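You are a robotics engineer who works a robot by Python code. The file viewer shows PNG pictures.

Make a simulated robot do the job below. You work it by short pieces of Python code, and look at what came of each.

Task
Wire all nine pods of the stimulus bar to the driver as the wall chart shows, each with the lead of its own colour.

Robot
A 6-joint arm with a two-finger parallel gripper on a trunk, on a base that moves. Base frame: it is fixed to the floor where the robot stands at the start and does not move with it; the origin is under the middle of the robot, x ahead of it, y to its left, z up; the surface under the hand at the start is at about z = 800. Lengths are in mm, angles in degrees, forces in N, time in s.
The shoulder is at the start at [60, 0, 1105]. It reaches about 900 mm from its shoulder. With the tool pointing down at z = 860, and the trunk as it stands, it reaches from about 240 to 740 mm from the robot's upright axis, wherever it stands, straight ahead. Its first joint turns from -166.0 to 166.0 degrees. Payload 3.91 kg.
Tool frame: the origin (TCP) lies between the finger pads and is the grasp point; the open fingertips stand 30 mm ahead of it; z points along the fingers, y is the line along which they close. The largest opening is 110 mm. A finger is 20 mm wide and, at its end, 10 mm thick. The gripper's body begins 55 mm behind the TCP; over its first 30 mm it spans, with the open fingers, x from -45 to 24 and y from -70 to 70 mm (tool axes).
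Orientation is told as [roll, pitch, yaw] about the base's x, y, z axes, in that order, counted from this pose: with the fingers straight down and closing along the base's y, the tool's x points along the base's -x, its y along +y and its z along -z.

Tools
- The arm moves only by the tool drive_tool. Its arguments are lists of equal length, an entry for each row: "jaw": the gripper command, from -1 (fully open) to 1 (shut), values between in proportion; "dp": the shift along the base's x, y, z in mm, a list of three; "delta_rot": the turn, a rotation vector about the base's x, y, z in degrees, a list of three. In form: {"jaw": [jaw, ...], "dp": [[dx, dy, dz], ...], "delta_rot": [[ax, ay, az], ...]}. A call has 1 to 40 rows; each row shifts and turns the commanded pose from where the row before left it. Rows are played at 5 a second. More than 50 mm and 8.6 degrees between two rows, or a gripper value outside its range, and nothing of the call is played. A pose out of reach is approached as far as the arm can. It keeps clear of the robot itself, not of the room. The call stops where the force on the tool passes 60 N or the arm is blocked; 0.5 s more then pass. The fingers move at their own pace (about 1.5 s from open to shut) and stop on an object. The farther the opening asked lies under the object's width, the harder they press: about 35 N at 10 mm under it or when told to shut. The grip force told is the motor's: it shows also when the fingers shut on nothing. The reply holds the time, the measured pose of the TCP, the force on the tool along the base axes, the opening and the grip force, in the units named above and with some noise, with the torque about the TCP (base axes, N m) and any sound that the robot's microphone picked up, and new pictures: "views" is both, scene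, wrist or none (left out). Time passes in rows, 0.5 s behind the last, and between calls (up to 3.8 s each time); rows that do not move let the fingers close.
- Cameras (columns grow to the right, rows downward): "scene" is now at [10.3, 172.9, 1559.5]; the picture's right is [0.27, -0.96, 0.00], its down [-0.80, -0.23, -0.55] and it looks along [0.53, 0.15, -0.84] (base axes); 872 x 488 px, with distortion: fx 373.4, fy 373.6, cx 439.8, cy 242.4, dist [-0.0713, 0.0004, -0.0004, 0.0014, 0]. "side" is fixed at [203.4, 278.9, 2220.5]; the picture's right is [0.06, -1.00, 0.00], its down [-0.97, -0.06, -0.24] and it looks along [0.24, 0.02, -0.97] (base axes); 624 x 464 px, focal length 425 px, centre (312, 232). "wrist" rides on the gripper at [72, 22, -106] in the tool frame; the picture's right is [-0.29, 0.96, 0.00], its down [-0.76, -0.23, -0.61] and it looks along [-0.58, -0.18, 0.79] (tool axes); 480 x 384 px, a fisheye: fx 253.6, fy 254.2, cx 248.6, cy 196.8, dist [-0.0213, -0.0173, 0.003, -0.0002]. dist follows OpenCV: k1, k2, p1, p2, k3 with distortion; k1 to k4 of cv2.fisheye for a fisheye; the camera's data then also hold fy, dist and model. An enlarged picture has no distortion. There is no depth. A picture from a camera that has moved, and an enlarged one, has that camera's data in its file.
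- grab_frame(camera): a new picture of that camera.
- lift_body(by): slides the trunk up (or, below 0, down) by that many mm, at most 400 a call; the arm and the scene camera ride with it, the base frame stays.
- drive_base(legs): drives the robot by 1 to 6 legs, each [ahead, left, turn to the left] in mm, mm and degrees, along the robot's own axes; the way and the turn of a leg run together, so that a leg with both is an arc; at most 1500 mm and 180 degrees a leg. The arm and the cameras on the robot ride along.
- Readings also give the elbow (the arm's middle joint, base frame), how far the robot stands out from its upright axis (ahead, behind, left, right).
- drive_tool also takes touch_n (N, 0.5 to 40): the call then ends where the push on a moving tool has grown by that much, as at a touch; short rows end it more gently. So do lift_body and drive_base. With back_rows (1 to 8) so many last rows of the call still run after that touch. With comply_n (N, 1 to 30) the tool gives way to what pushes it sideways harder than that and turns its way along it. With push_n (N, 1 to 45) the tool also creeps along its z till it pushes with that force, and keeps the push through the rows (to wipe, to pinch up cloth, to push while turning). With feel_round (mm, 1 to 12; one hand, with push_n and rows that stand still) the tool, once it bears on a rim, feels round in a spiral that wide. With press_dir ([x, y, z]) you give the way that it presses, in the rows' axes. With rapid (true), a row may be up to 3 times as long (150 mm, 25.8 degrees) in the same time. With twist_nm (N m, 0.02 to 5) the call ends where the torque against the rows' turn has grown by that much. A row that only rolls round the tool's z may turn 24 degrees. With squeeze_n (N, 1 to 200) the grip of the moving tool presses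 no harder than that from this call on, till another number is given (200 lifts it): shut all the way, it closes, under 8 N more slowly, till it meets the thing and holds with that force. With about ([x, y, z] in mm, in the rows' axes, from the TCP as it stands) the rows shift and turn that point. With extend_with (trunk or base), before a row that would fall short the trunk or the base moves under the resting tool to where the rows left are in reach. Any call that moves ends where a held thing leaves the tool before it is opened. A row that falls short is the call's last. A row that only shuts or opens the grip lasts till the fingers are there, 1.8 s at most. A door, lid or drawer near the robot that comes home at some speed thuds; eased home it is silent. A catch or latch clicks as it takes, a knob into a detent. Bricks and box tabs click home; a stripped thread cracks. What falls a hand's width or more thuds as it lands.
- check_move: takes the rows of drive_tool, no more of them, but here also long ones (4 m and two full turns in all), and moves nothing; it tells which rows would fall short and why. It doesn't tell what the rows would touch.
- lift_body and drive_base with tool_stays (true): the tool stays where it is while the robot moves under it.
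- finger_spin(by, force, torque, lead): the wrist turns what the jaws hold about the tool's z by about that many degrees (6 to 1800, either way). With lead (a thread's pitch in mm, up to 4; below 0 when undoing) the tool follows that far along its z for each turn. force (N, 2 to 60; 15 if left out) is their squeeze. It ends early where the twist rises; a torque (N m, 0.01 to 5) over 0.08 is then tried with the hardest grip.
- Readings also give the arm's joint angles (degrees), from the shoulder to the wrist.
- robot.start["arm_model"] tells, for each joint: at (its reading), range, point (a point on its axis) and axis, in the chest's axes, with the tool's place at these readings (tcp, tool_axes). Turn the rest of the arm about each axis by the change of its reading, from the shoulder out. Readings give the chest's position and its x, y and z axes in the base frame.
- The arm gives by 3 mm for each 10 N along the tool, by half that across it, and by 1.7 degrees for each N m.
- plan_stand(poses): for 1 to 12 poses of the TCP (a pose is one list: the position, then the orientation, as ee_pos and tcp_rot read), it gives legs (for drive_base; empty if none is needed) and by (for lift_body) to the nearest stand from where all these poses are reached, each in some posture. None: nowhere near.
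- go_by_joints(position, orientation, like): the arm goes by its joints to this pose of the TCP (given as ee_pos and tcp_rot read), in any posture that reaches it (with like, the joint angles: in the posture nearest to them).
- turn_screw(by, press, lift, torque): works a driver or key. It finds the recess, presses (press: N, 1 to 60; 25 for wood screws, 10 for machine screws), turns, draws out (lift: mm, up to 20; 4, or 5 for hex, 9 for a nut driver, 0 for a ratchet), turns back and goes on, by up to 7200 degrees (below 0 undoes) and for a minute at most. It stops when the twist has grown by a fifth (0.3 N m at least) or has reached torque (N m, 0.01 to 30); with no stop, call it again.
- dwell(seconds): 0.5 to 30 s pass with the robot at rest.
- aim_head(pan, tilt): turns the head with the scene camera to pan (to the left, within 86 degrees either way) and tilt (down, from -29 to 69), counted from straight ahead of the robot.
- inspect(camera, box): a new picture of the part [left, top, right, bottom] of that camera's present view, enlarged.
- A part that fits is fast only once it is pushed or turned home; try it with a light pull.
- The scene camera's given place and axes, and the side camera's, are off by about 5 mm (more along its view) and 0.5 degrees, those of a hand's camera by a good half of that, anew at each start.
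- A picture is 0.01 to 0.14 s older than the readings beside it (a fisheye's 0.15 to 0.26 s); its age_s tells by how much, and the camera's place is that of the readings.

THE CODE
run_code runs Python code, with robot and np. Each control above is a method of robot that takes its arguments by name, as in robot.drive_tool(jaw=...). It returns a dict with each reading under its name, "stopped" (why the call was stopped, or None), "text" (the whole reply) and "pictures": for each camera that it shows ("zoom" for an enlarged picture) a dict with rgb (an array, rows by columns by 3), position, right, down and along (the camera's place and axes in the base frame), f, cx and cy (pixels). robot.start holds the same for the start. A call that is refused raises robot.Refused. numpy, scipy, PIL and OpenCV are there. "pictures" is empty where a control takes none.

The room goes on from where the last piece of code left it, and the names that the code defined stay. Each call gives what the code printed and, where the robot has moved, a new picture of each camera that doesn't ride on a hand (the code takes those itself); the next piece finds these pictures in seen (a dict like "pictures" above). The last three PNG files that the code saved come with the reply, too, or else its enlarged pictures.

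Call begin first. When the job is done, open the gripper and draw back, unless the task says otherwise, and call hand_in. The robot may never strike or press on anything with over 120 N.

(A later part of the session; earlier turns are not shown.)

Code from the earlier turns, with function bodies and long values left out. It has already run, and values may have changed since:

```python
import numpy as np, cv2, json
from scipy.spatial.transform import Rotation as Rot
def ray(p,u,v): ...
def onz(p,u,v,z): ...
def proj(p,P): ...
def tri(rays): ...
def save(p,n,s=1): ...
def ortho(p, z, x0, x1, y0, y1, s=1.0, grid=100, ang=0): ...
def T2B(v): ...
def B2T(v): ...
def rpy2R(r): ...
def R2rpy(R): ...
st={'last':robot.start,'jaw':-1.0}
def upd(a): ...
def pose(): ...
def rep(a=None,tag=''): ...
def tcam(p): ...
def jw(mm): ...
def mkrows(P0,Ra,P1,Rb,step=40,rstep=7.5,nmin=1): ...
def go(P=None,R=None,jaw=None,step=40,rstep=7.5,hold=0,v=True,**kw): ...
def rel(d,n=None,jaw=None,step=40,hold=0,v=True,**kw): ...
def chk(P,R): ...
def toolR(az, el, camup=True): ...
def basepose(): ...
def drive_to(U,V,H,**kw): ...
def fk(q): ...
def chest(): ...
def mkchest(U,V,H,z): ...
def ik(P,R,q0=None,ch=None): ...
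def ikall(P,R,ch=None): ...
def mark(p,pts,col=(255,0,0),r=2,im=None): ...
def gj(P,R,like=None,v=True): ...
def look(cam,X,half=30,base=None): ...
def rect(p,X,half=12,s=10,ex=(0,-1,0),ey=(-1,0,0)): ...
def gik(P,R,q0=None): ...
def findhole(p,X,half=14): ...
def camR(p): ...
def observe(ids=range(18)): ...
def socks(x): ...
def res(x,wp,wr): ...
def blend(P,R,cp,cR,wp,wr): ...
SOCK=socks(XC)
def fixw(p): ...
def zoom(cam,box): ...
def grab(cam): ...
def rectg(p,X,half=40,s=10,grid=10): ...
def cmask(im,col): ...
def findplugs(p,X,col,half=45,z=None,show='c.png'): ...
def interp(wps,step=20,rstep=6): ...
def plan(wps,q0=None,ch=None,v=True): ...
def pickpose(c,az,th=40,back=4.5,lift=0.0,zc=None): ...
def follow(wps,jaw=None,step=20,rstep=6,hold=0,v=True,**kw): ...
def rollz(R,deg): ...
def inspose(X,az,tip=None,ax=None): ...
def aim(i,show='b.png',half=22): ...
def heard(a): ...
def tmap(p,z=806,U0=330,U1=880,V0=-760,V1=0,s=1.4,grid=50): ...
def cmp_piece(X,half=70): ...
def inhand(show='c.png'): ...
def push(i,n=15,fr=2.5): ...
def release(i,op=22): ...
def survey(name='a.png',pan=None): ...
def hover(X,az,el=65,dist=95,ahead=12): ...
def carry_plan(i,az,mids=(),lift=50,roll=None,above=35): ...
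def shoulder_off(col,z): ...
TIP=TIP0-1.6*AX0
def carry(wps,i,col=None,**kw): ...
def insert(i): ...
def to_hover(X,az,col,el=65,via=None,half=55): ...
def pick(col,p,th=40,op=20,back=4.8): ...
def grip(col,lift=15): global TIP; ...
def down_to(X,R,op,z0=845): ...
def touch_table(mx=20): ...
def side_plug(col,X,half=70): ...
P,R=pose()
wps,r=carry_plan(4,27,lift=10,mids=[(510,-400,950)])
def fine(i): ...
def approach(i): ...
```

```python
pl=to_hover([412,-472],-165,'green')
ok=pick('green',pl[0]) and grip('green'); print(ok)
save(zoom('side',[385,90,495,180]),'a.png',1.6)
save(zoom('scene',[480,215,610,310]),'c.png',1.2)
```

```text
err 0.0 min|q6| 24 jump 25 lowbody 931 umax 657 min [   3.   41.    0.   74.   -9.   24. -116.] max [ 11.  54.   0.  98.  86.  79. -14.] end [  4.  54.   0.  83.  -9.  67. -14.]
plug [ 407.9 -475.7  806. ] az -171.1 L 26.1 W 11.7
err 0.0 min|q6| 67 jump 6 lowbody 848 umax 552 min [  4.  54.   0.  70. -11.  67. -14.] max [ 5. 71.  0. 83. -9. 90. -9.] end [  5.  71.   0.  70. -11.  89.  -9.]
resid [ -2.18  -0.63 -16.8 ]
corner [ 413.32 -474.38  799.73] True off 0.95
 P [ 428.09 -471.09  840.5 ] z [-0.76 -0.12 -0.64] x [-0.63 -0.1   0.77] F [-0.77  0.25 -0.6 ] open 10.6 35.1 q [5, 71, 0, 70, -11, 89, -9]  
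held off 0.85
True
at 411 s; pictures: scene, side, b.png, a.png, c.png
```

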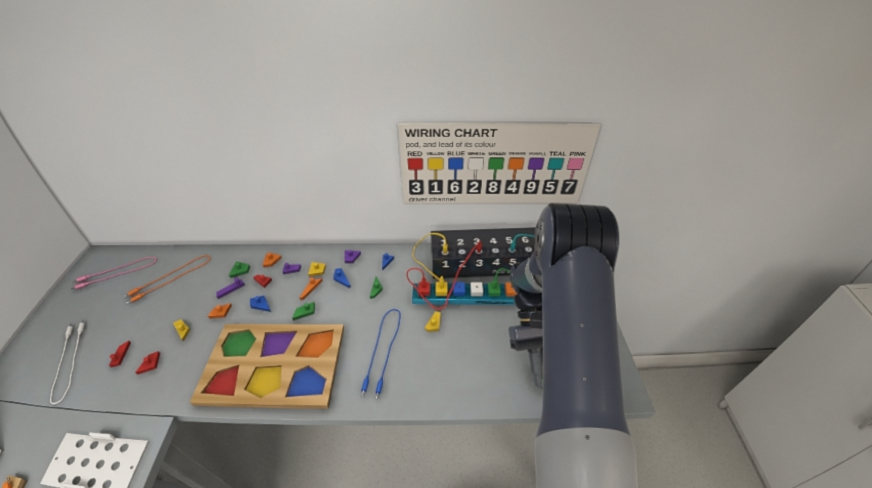

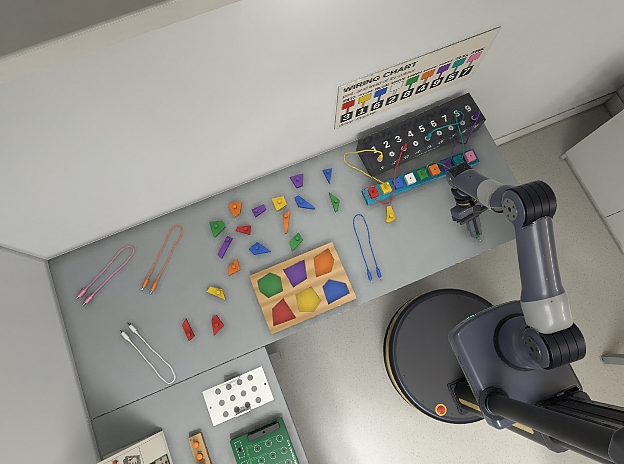

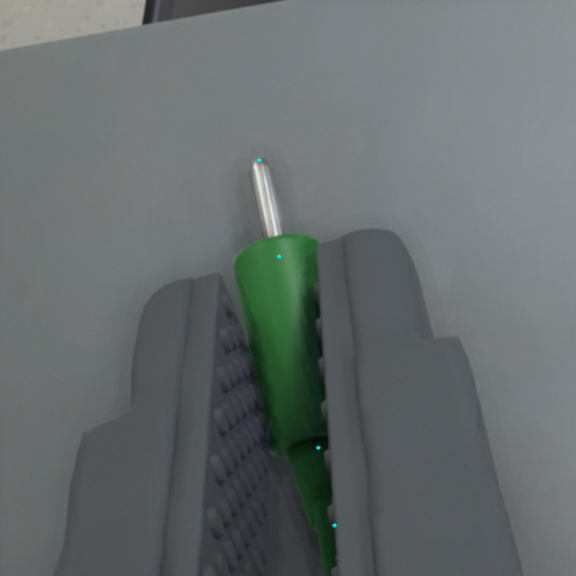

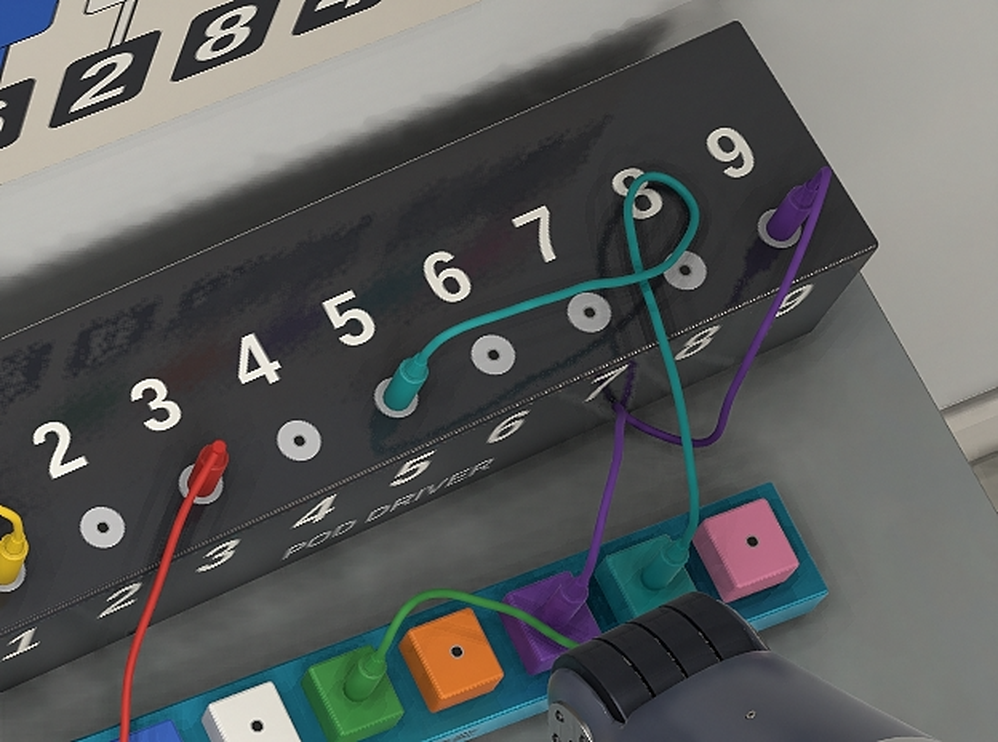

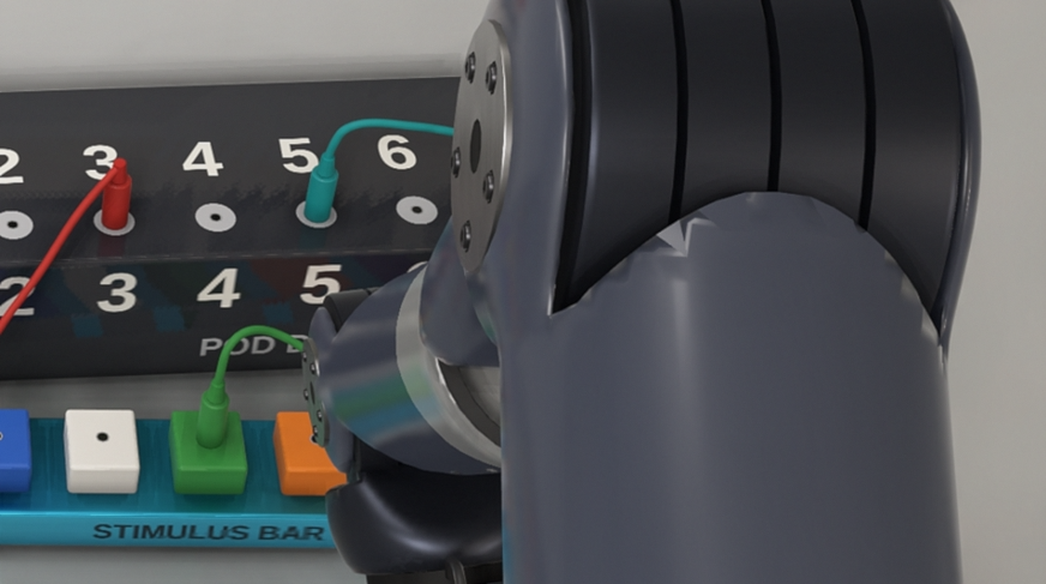

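```python
def carry_plan(i,az,mids=(),lift=50,roll=None,above=35,front=8,side=0):
    P,R=pose(); Pi,Ri=inspose(SOCK[i]+[-front,side,above],az)
    P1=P+[0,0,lift]; wps=[(P1,R)]
    rv=Rot.from_matrix(Ri@R.T).as_rotvec()
    if roll is not None:
        ang=np.linalg.norm(rv); ax=rv/ang
        if np.sign(ax@R[:,2])!=roll: rv=ax*(ang-2*np.pi)
    pts=[P1]+[np.array(m,float) for m in mids]+[Pi]
    if not mids: m=(P1+Pi)/2; m[2]=max(m[2],Pi[2]+5); pts=[P1,m,Pi]
    L=np.r_[0,np.cumsum([np.linalg.norm(b-a) for a,b in zip(pts[:-1],pts[1:])])]
    for f in sorted(set(list(L[1:]/L[-1])+[.25,.5,.75])):
        Q=np.array([np.interp(f*L[-1],L,[q[k] for q in pts]) for k in range(3)])
        wps.append((Q,Rot.from_rotvec(rv*min(1,f/0.85)).as_matrix()@R))
    r=plan([pose()]+wps+[inspose(SOCK[i]-[0,0,14],az)]); return wps,r
wps,r=carry_plan(16,8,lift=35,mids=[(520,-450,980),(640,-430,1130),(730,-470,1110),(735,-580,1040)],above=28,front=22)
if r['err']<1 and r['jump']<30:
    carry(wps,16,'green'); survey()
```

```text
err 0.0 min|q6| 29 jump 8 lowbody 845 umax 788 min [  3.  44.   0.  42. -11.  29. -58.] max [21. 71.  0. 72. 39. 91. -9.] end [ 20.  69.   0.  51.  39.  29. -58.]
 P [ 739.94 -593.58  954.6 ] z [ 0.64  0.08 -0.77] x [-0.76 -0.1  -0.64] F [-0.08 -0.63  0.  ] open 10.6 35.1 q [21, 62, 0, 57, 38, 30, -57]  
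shoulder 0.85
hole [ 779.22 -589.64  878.05] 0.95 tip [ 760.94 -591.05  906.42] off [ 18.28   1.41 -28.38] ax [ 0.  0. -1.]
at 424 s; pictures: scene, side, c.png, b.png, a.png
```

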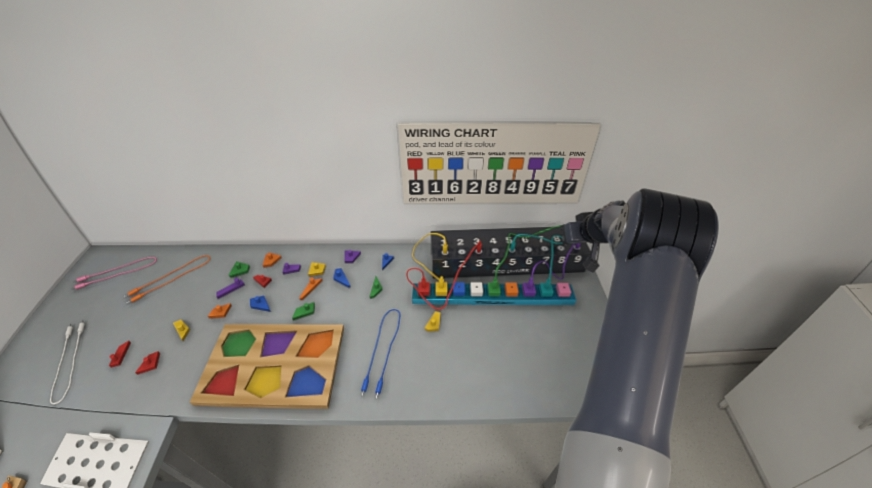

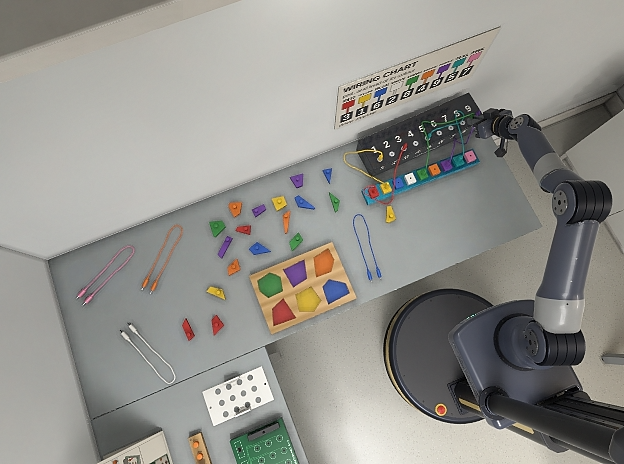

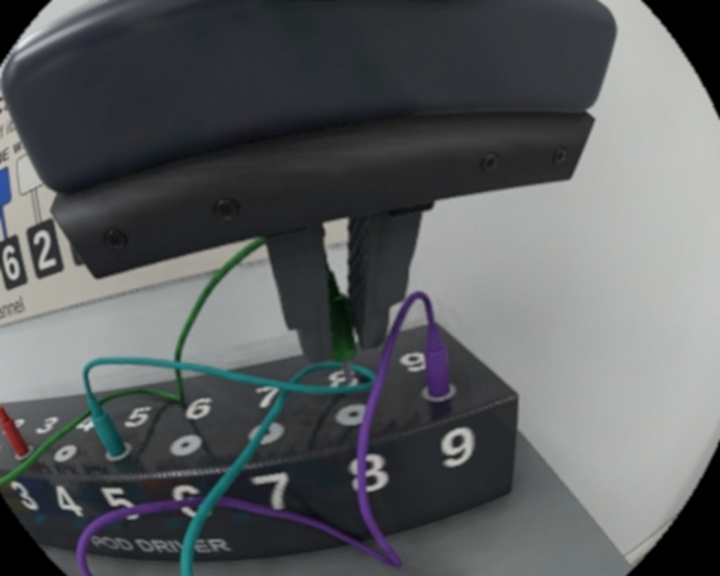

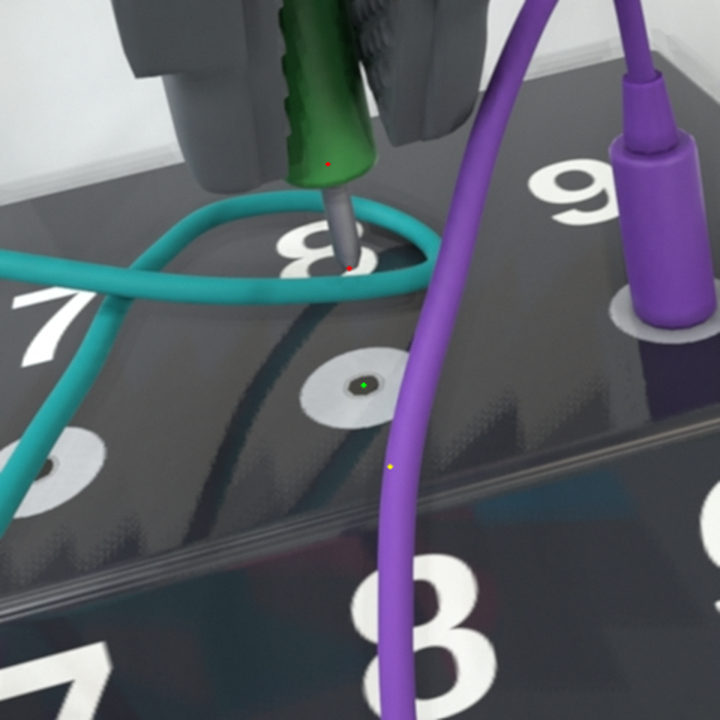

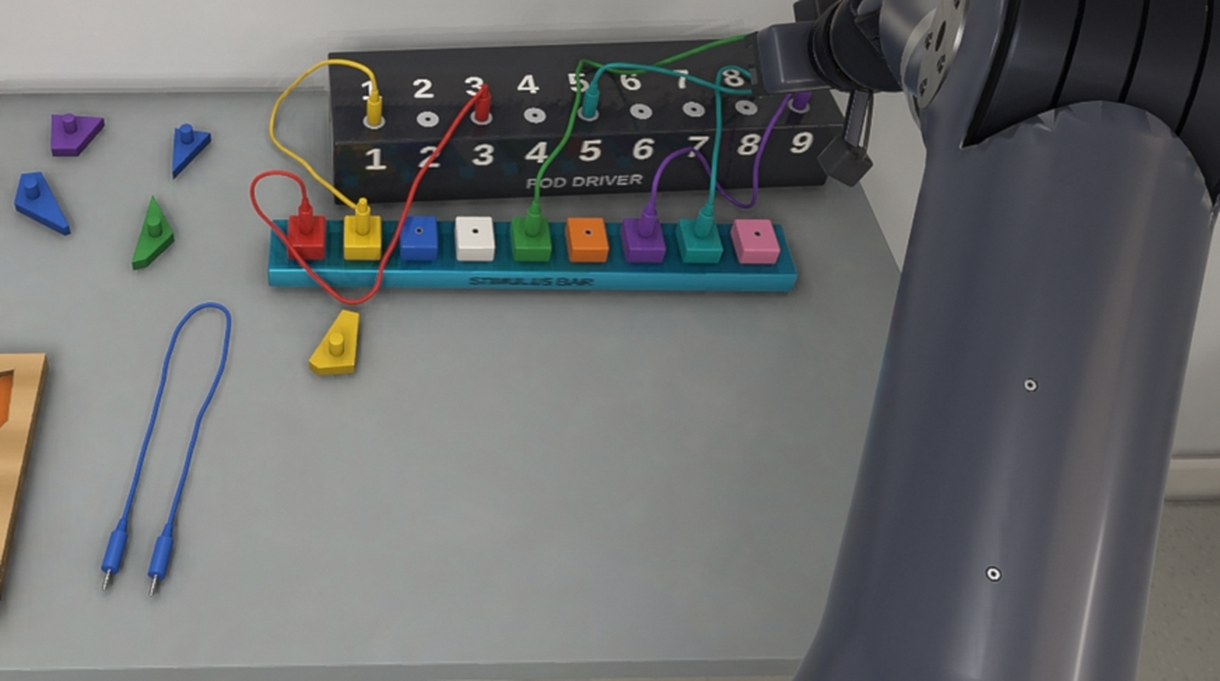

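```python
def tipnow():
    w=grab('wrist'); return w['P']+w['R']@TIP
def slide_in(i,front=24,side=0,h=3.2):
    t=tipnow(); tgt=SOCK[i]+[-front,side,h]
    d=tgt-t; rel([d[0],d[1],0],step=5,hold=1,v=False,touch_n=4)
    d=tgt-tipnow(); a=rel(d,step=4,hold=1,touch_n=3); aim(i,'c.png',30)
    d=SOCK[i]+[0,0,h]-tipnow(); a=rel(d,step=3,hold=1,touch_n=3)
    return fine(i)
ok=slide_in(16); print(ok); aim(16,'b.png',32)
```

```text
P [ 735.53 -592.14  931.  ] z [ 0.64  0.09 -0.76] x [-0.76 -0.1  -0.64] F [-0.28  0.58  0.2 ] open 10.6 35.2 q [21, 64, 0, 58, 42, 28, -61]  
hole [ 778.56 -589.33  876.69] 0.38 tip [ 756.8  -589.28  883.08] off [21.77 -0.05 -6.39] ax [ 0.  0. -1.]
 P [ 757.43 -593.83  928.  ] z [ 0.64  0.09 -0.77] x [-0.76 -0.1  -0.64] F [-0.84 -0.37  0.5 ] open 10.6 35.3 q [20, 67, 0, 52, 38, 30, -56]  
hole [ 779.42 -590.54  878.33] 0.81 tip [ 777.85 -591.19  880.12] off [ 1.56  0.64 -1.79] ax [-0.  0. -1.]
hole [ 779.54 -589.85  878.54] 0.95 tip [ 778.81 -590.57  881.83] off [ 0.73  0.73 -3.29] ax [ 0.  0. -1.]
True
hole [ 779.54 -589.95  878.54] 0.93 tip [ 778.81 -590.57  881.83] off [ 0.73  0.63 -3.29] ax [ 0.  0. -1.]
at 430 s; pictures: scene, side, c.png, a.png, b.png
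```

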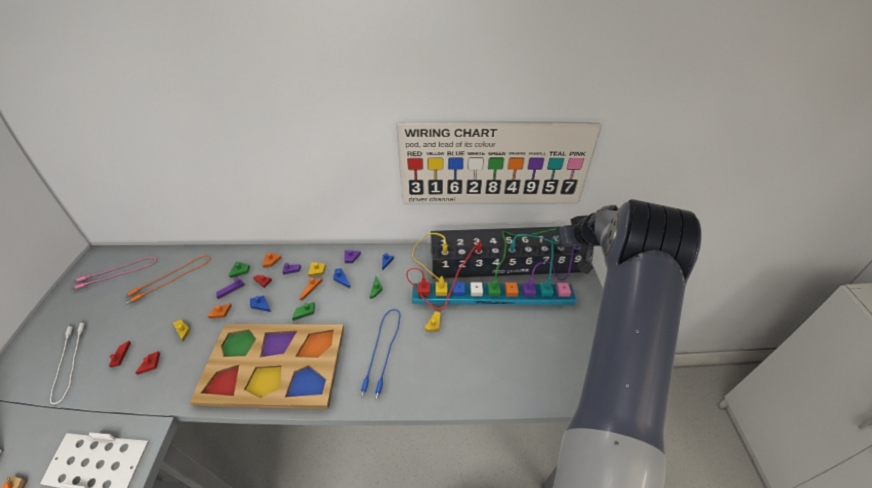

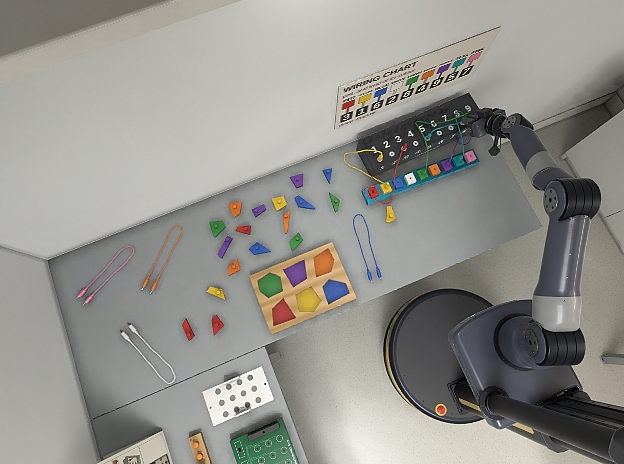

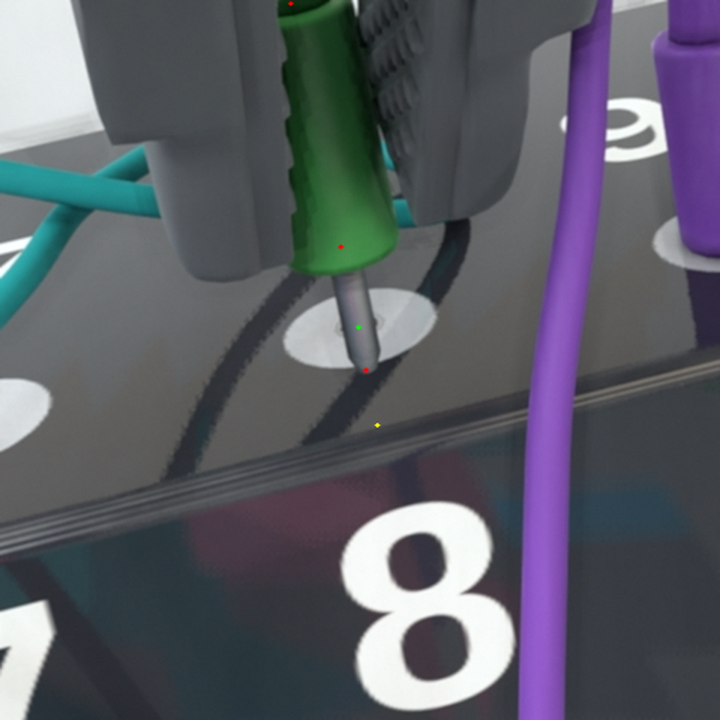

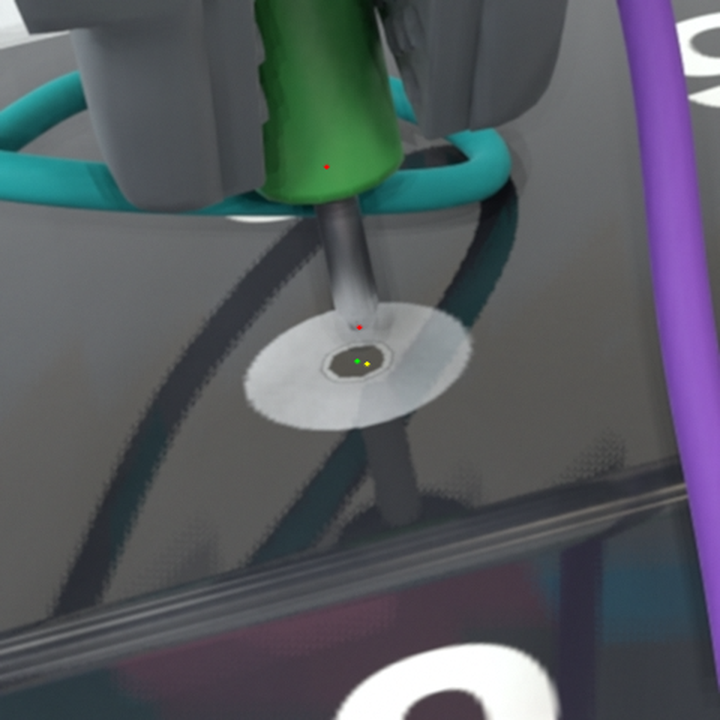

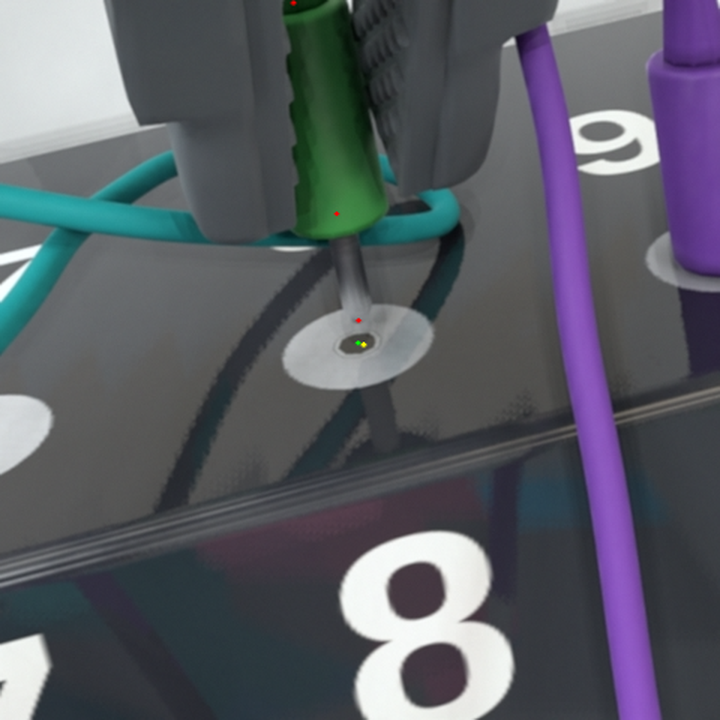

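```python
rel([18,0,0],step=3,touch_n=3); rel([-18,0,0],step=3,hold=1)
ok=fine(16); save(zoom('side',[430,95,490,145]),'c.png',1.2)
```

```text
P [ 775.33 -591.62  931.3 ] z [ 0.64  0.09 -0.77] x [-0.76 -0.1  -0.64] F [-0.31 -0.18  0.2 ] open 10.6 35.3 q [20, 69, 0, 46, 34, 32, -52]  
 P [ 758.15 -593.73  931.4 ] z [ 0.64  0.09 -0.76] x [-0.76 -0.1  -0.65] F [-0.49 -0.1  -0.7 ] open 10.6 35.0 q [20, 67, 0, 52, 37, 30, -56]  
hole [ 778.44 -590.03  876.7 ] 0.91 tip [ 778.78 -590.26  882.83] off [-0.34  0.24 -6.14] ax [ 0.  0. -1.]
hole [ 779.35 -590.54  878.2 ] 0.84 tip [ 779.33 -591.14  879.1 ] off [ 0.01  0.6  -0.91] ax [ 0.  0. -1.]
at 434 s; pictures: scene, side, a.png, c.png
```

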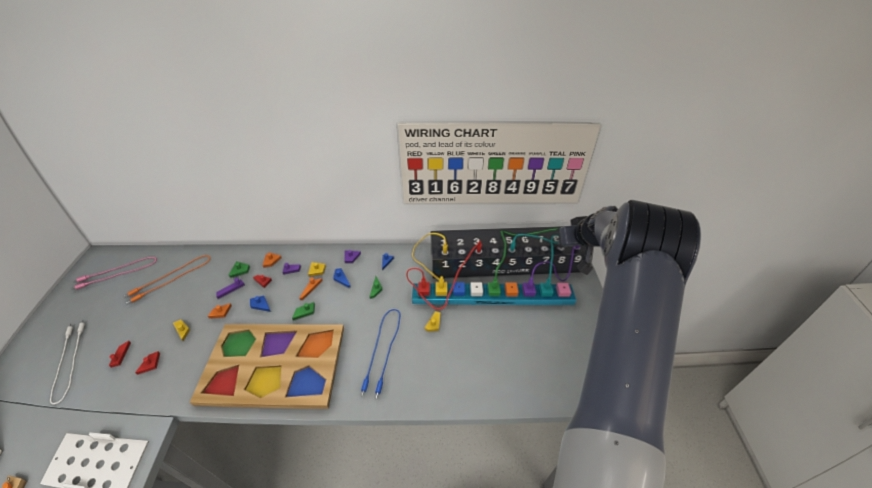

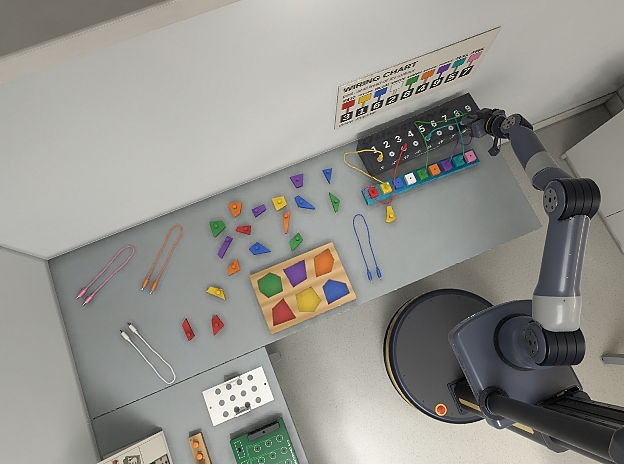

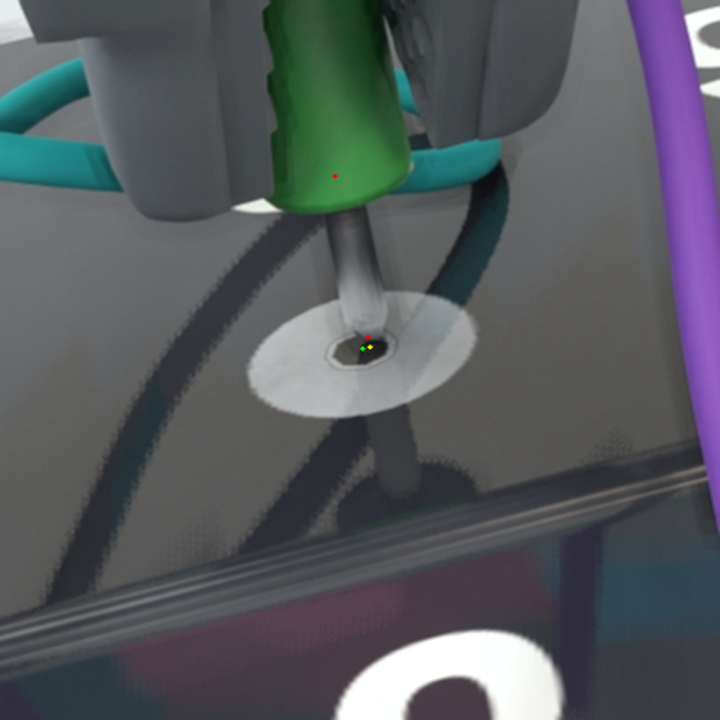

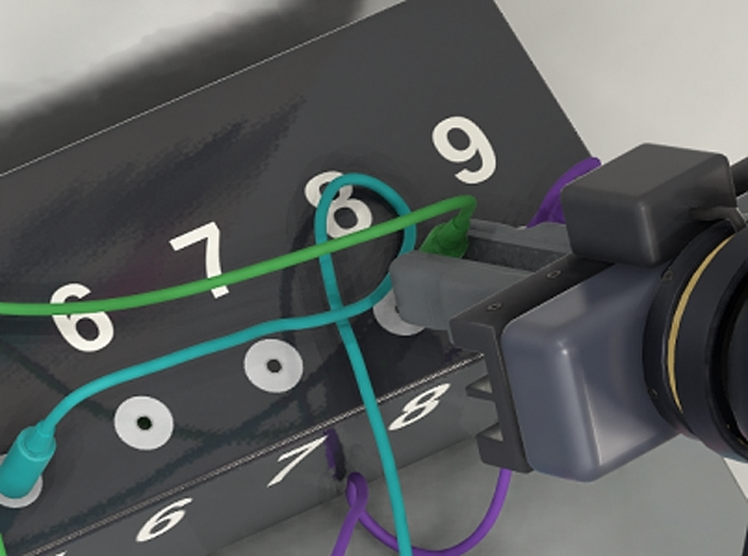

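```python
ok=push(16); print(ok)
if ok: release(16)
```

```text
['mean force: [-1.78, -0.27, 6.26]', 'the tool went since the first touch: [-1.5, -0.4, -12.9]', 'heard: snap'] stopped in row 3: it sank and bears again, or is held from two sides; the commanded pose is now the measured one
depth [ 0.63  0.08 13.68] ax [ 0.03  0.01 -1.  ] F [-2.5, -1.4, 2.6]
True
 P [ 727.61 -596.67  948.8 ] z [ 0.66  0.1  -0.75] x [-0.74 -0.1  -0.66] F [-0.95  0.79 -0.1 ] open 21.8 0.1 q [22, 61, 0, 61, 46, 28, -65]  
[]
at 439 s; pictures: scene, side, b.png, c.png
```

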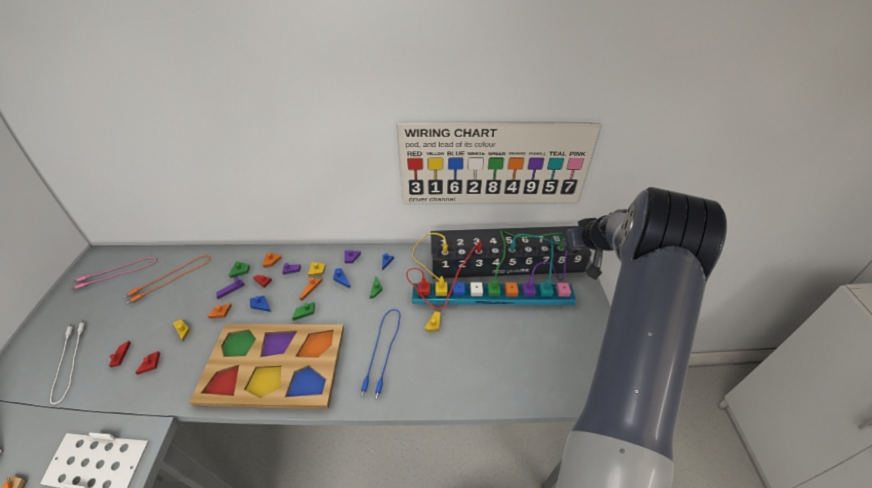

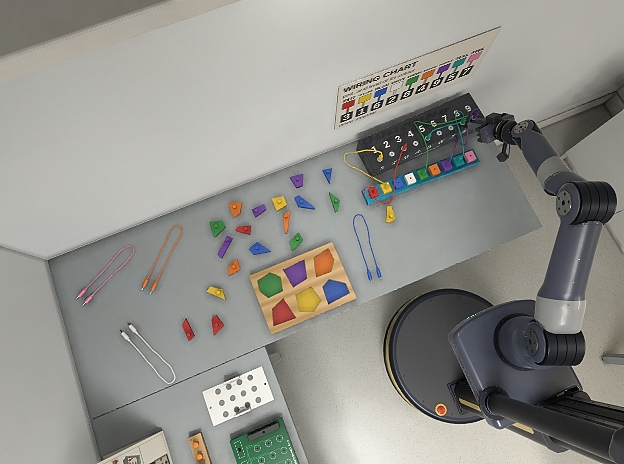

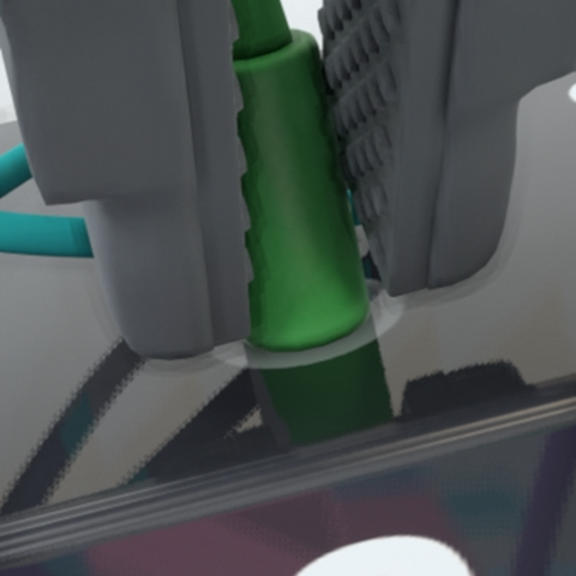

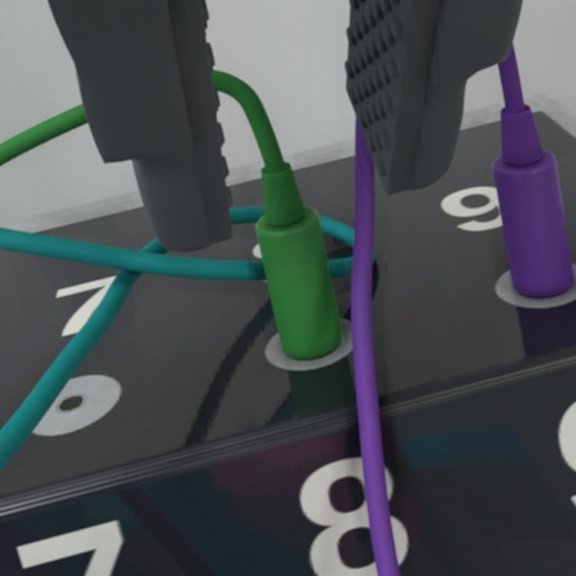

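```python
rel([-5,0,30],step=10,touch_n=3,v=False)
pl=to_hover([415,-103],178,'blue',via=[(np.array([560,-450,1030]),toolR(0,90,False))])
pl=sorted(pl,key=lambda o:o['c'][1])
ok=pick('blue',pl[0]) and grip('blue'); print(ok)
P,R=pose()
Rh=toolR(-15,55,False)
def slerpR(Ra,Rb,f): return Rot.from_rotvec(f*Rot.from_matrix(Rb@Ra.T).as_rotvec()).as_matrix()@Ra
wps=[(P+[0,0,40],R),(np.array([480,-115,1020]),slerpR(R,Rh,.5)),(np.array([470,-110,1300]),Rh)]
r=plan([pose()]+wps+[(np.array([440,-440,1300]),toolR(0,55,False))])
```

```text
err 0.0 min|q6| 31 jump 12 lowbody 931 umax 754 min [-31.  40.   0.  61.  -0.  31. -62.] max [24. 63.  0. 76. 42. 82. 27.] end [-31.  63.   0.  62.  13.  77.  27.]
plug [416.56 -88.56 806.  ] az 172.5 L 26.9 W 11.9
plug [ 413.06 -120.04  806.  ] az 172.5 L 28.0 W 12.0
err 0.0 min|q6| 77 jump 5 lowbody 847 umax 557 min [-30.  63.   0.  53.  14.  77.  25.] max [-26.  77.   0.  62.  25.  95.  26.] end [-26.  77.   0.  53.  25.  94.  25.]
resid [  2.08  -0.95 -13.62]
corner [ 417.33 -119.22  800.3 ] True off 1.15
 P [ 434.65 -121.01  843.6 ] z [-0.76  0.09 -0.64] x [-0.64  0.08  0.77] F [ 0.52  1.08 -0.1 ] open 10.2 34.9 q [-26, 77, 0, 53, 25, 94, 25]  
held off 0.85
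True
err 0.0 min|q6| 61 jump 9 lowbody 849 umax 553 min [-47.  -7.   0.  53. -31.  61. -11.] max [ 9. 77.  0. 91. 25. 97. 63.] end [  9.  -7.   0.  91.   6.  62. -11.]
at 455 s; pictures: scene, side, a.png, c.png, b.png
```

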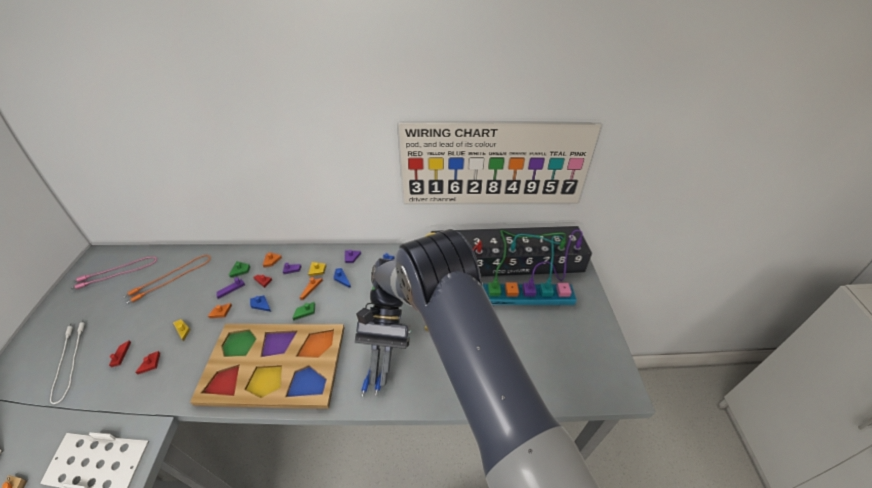

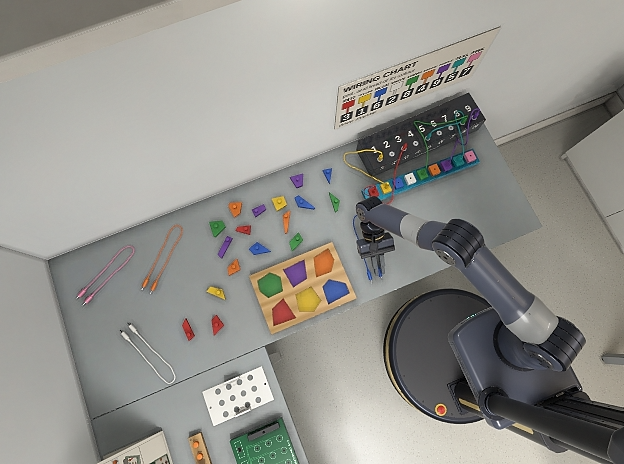

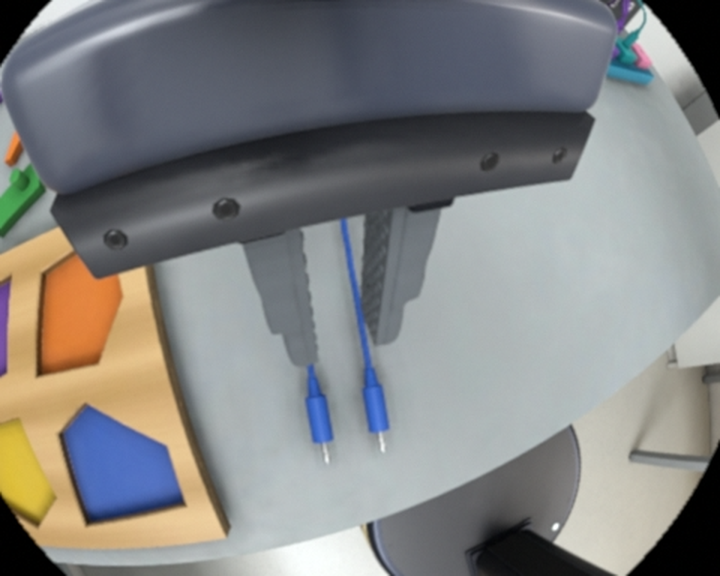

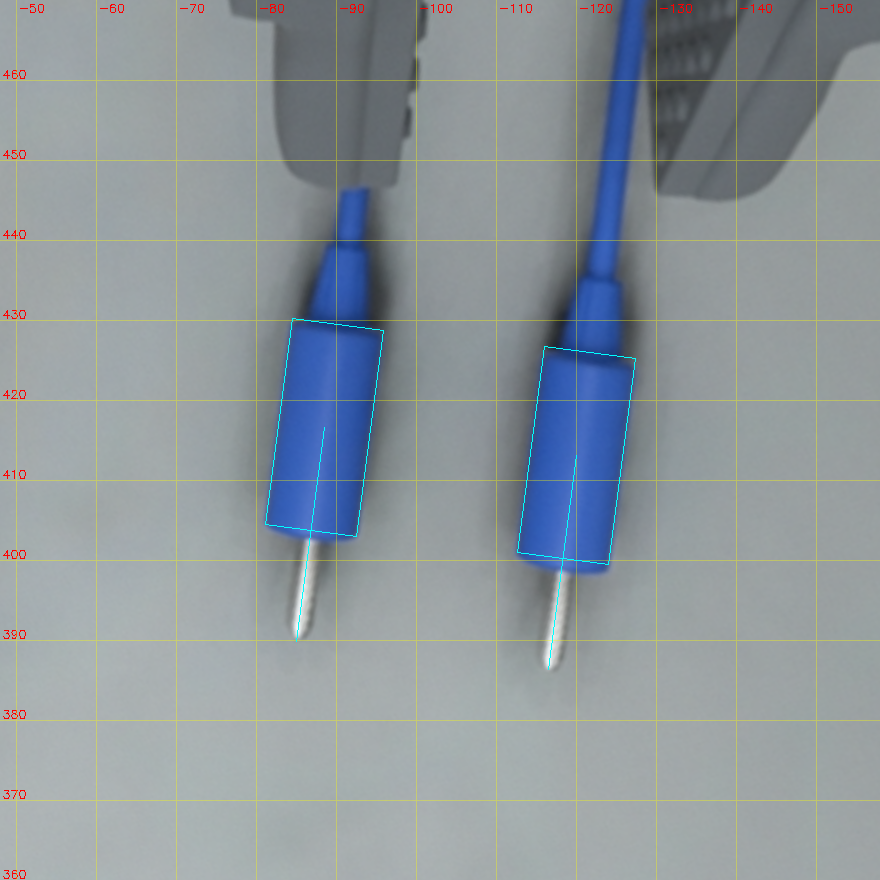

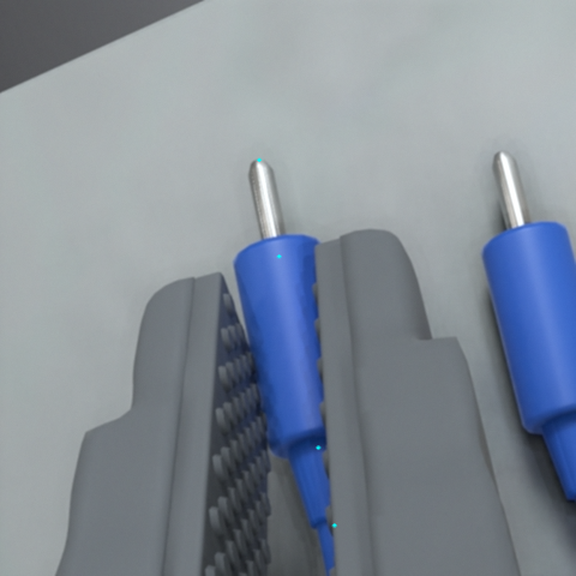

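```python
def chkw(wps):
    ps=interp([pose()]+list(wps),100,20)
    dp=[T2B(np.array(b[0])-a[0]).tolist() for a,b in zip(ps[:-1],ps[1:])]
    dr=[T2B(Rot.from_matrix(b[1]@a[1].T).as_rotvec(degrees=True)).tolist() for a,b in zip(ps[:-1],ps[1:])]
    t=robot.check_move(jaw=[st['jaw']]*len(dp),dp=dp,delta_rot=dr)['text']; print(t); return t.startswith('every row')
Rh=toolR(0,55,False)
wps=[(P+[0,0,40],R),(np.array([490,-120,1020]),slerpR(R,Rh,.5)),(np.array([490,-125,1300]),Rh)]
if chkw(wps+[(np.array([440,-440,1300]),Rh)]):
    follow(wps,step=12,rstep=5,hold=5)
    save(grab('wrist'),'a.png',1.5)
    save(zoom('side',[310,150,470,310]),'b.png',1.3)
```

```text
every row is in reach
 P [ 487.33 -125.53 1299.8 ] z [ 0.57 -0.   -0.82] x [-0.82  0.   -0.57] F [ 0.06 -0.58  0.3 ] open 10.2 34.9 q [-42, 16, 0, 68, -24, 70, 44]
at 465 s; pictures: scene, side, a.png, b.png
```

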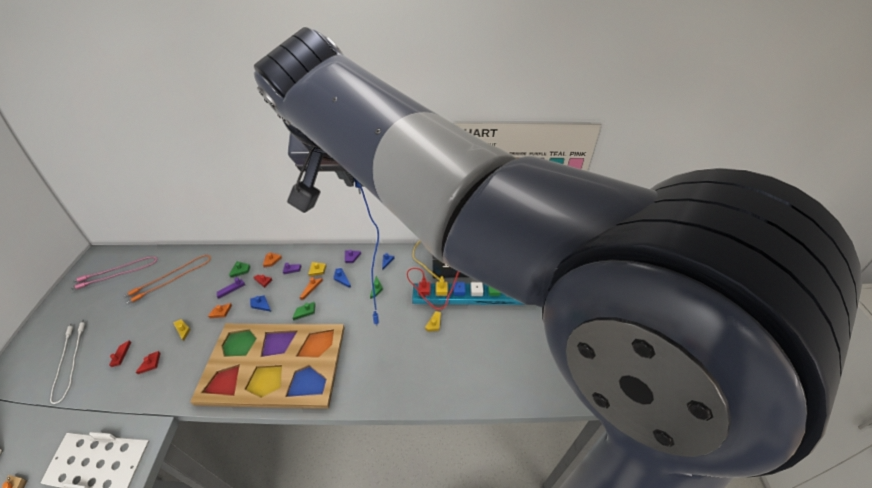

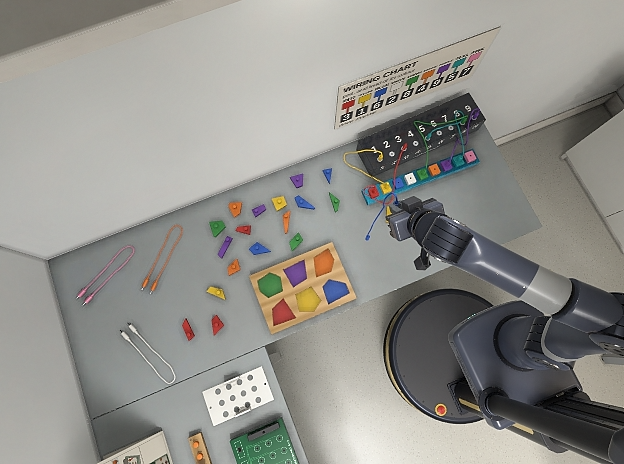

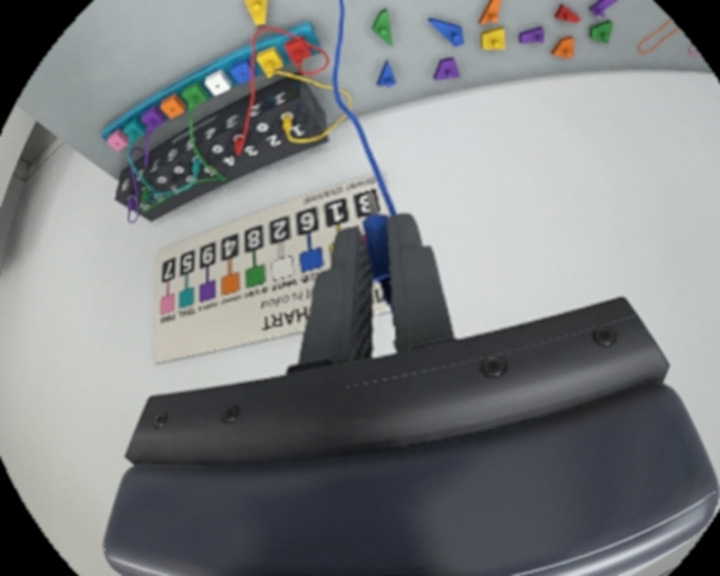

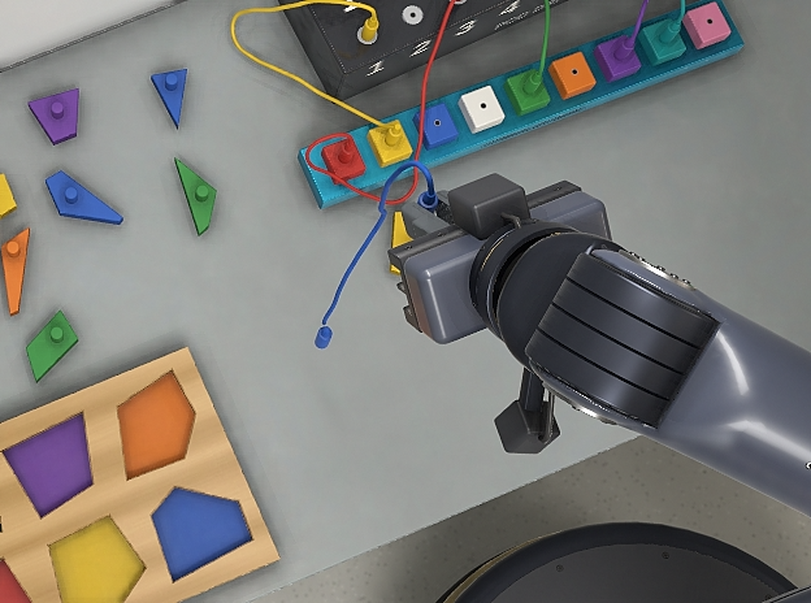

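```python
X,e=tri([ray(tcam(seen['scene']),376,322),ray(tcam(seen['side']),367,238)]); print(X,e)
P,R=pose(); off=X-P; print(off)
tg=np.array([440,-450,0])-off*[1,1,0]; tg[2]=1300
follow([(tg,Rh)],step=12,hold=8)
zt=800-off[2]+15
Pi,Ri=inspose(SOCK[2]+[-10,0,40],-20)
wps=[(np.array([tg[0],tg[1],zt]),Rh),(np.array([tg[0]+35,tg[1]+20,zt-60]),Rh),(np.array([560,-390,1040]),slerpR(Rh,Ri,.7)),(Pi,Ri)]
r=plan([pose()]+wps)
if r['err']<1 and r['jump']<30: carry(wps,2,'blue'); save(zoom('side',[350,130,510,290]),'a.png',1.3)
```

```text
[ 521.14 -109.29  905.62] [3.4081092203375447, 3.4081092203376553]
[  33.81   16.24 -394.18]
 P [ 407.66 -466.55 1297.5 ] z [ 0.58  0.   -0.82] x [-0.82  0.   -0.58] F [ 0.22  0.   -0.6 ] open 10.2 34.9 q [17, -11, 0, 95, 11, 63, -19]  
err 0.0 min|q6| 17 jump 16 lowbody 951 umax 674 min [-18. -11.   0.  84. -68.  17. -23.] max [ 17.  53.   0. 112.  13.  63.  97.] end [-18.  53.   0.  84. -68.  25.  97.]
 P [ 640.45 -296.72  930.1 ] z [ 0.6  -0.22 -0.77] x [-0.72  0.26 -0.64] F [-0.3  -0.63  0.5 ] open 10.2 35.2 q [-18, 52, 0, 85, -68, 25, 97]  
shoulder 1.15
hole [ 672.46 -303.92  840.8 ] 0.94 tip [ 660.08 -303.45  881.82] off [ 12.38  -0.47 -41.02] ax [-0.   -0.01 -1.  ]
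at 488 s; pictures: scene, side, c.png, b.png, a.png
```

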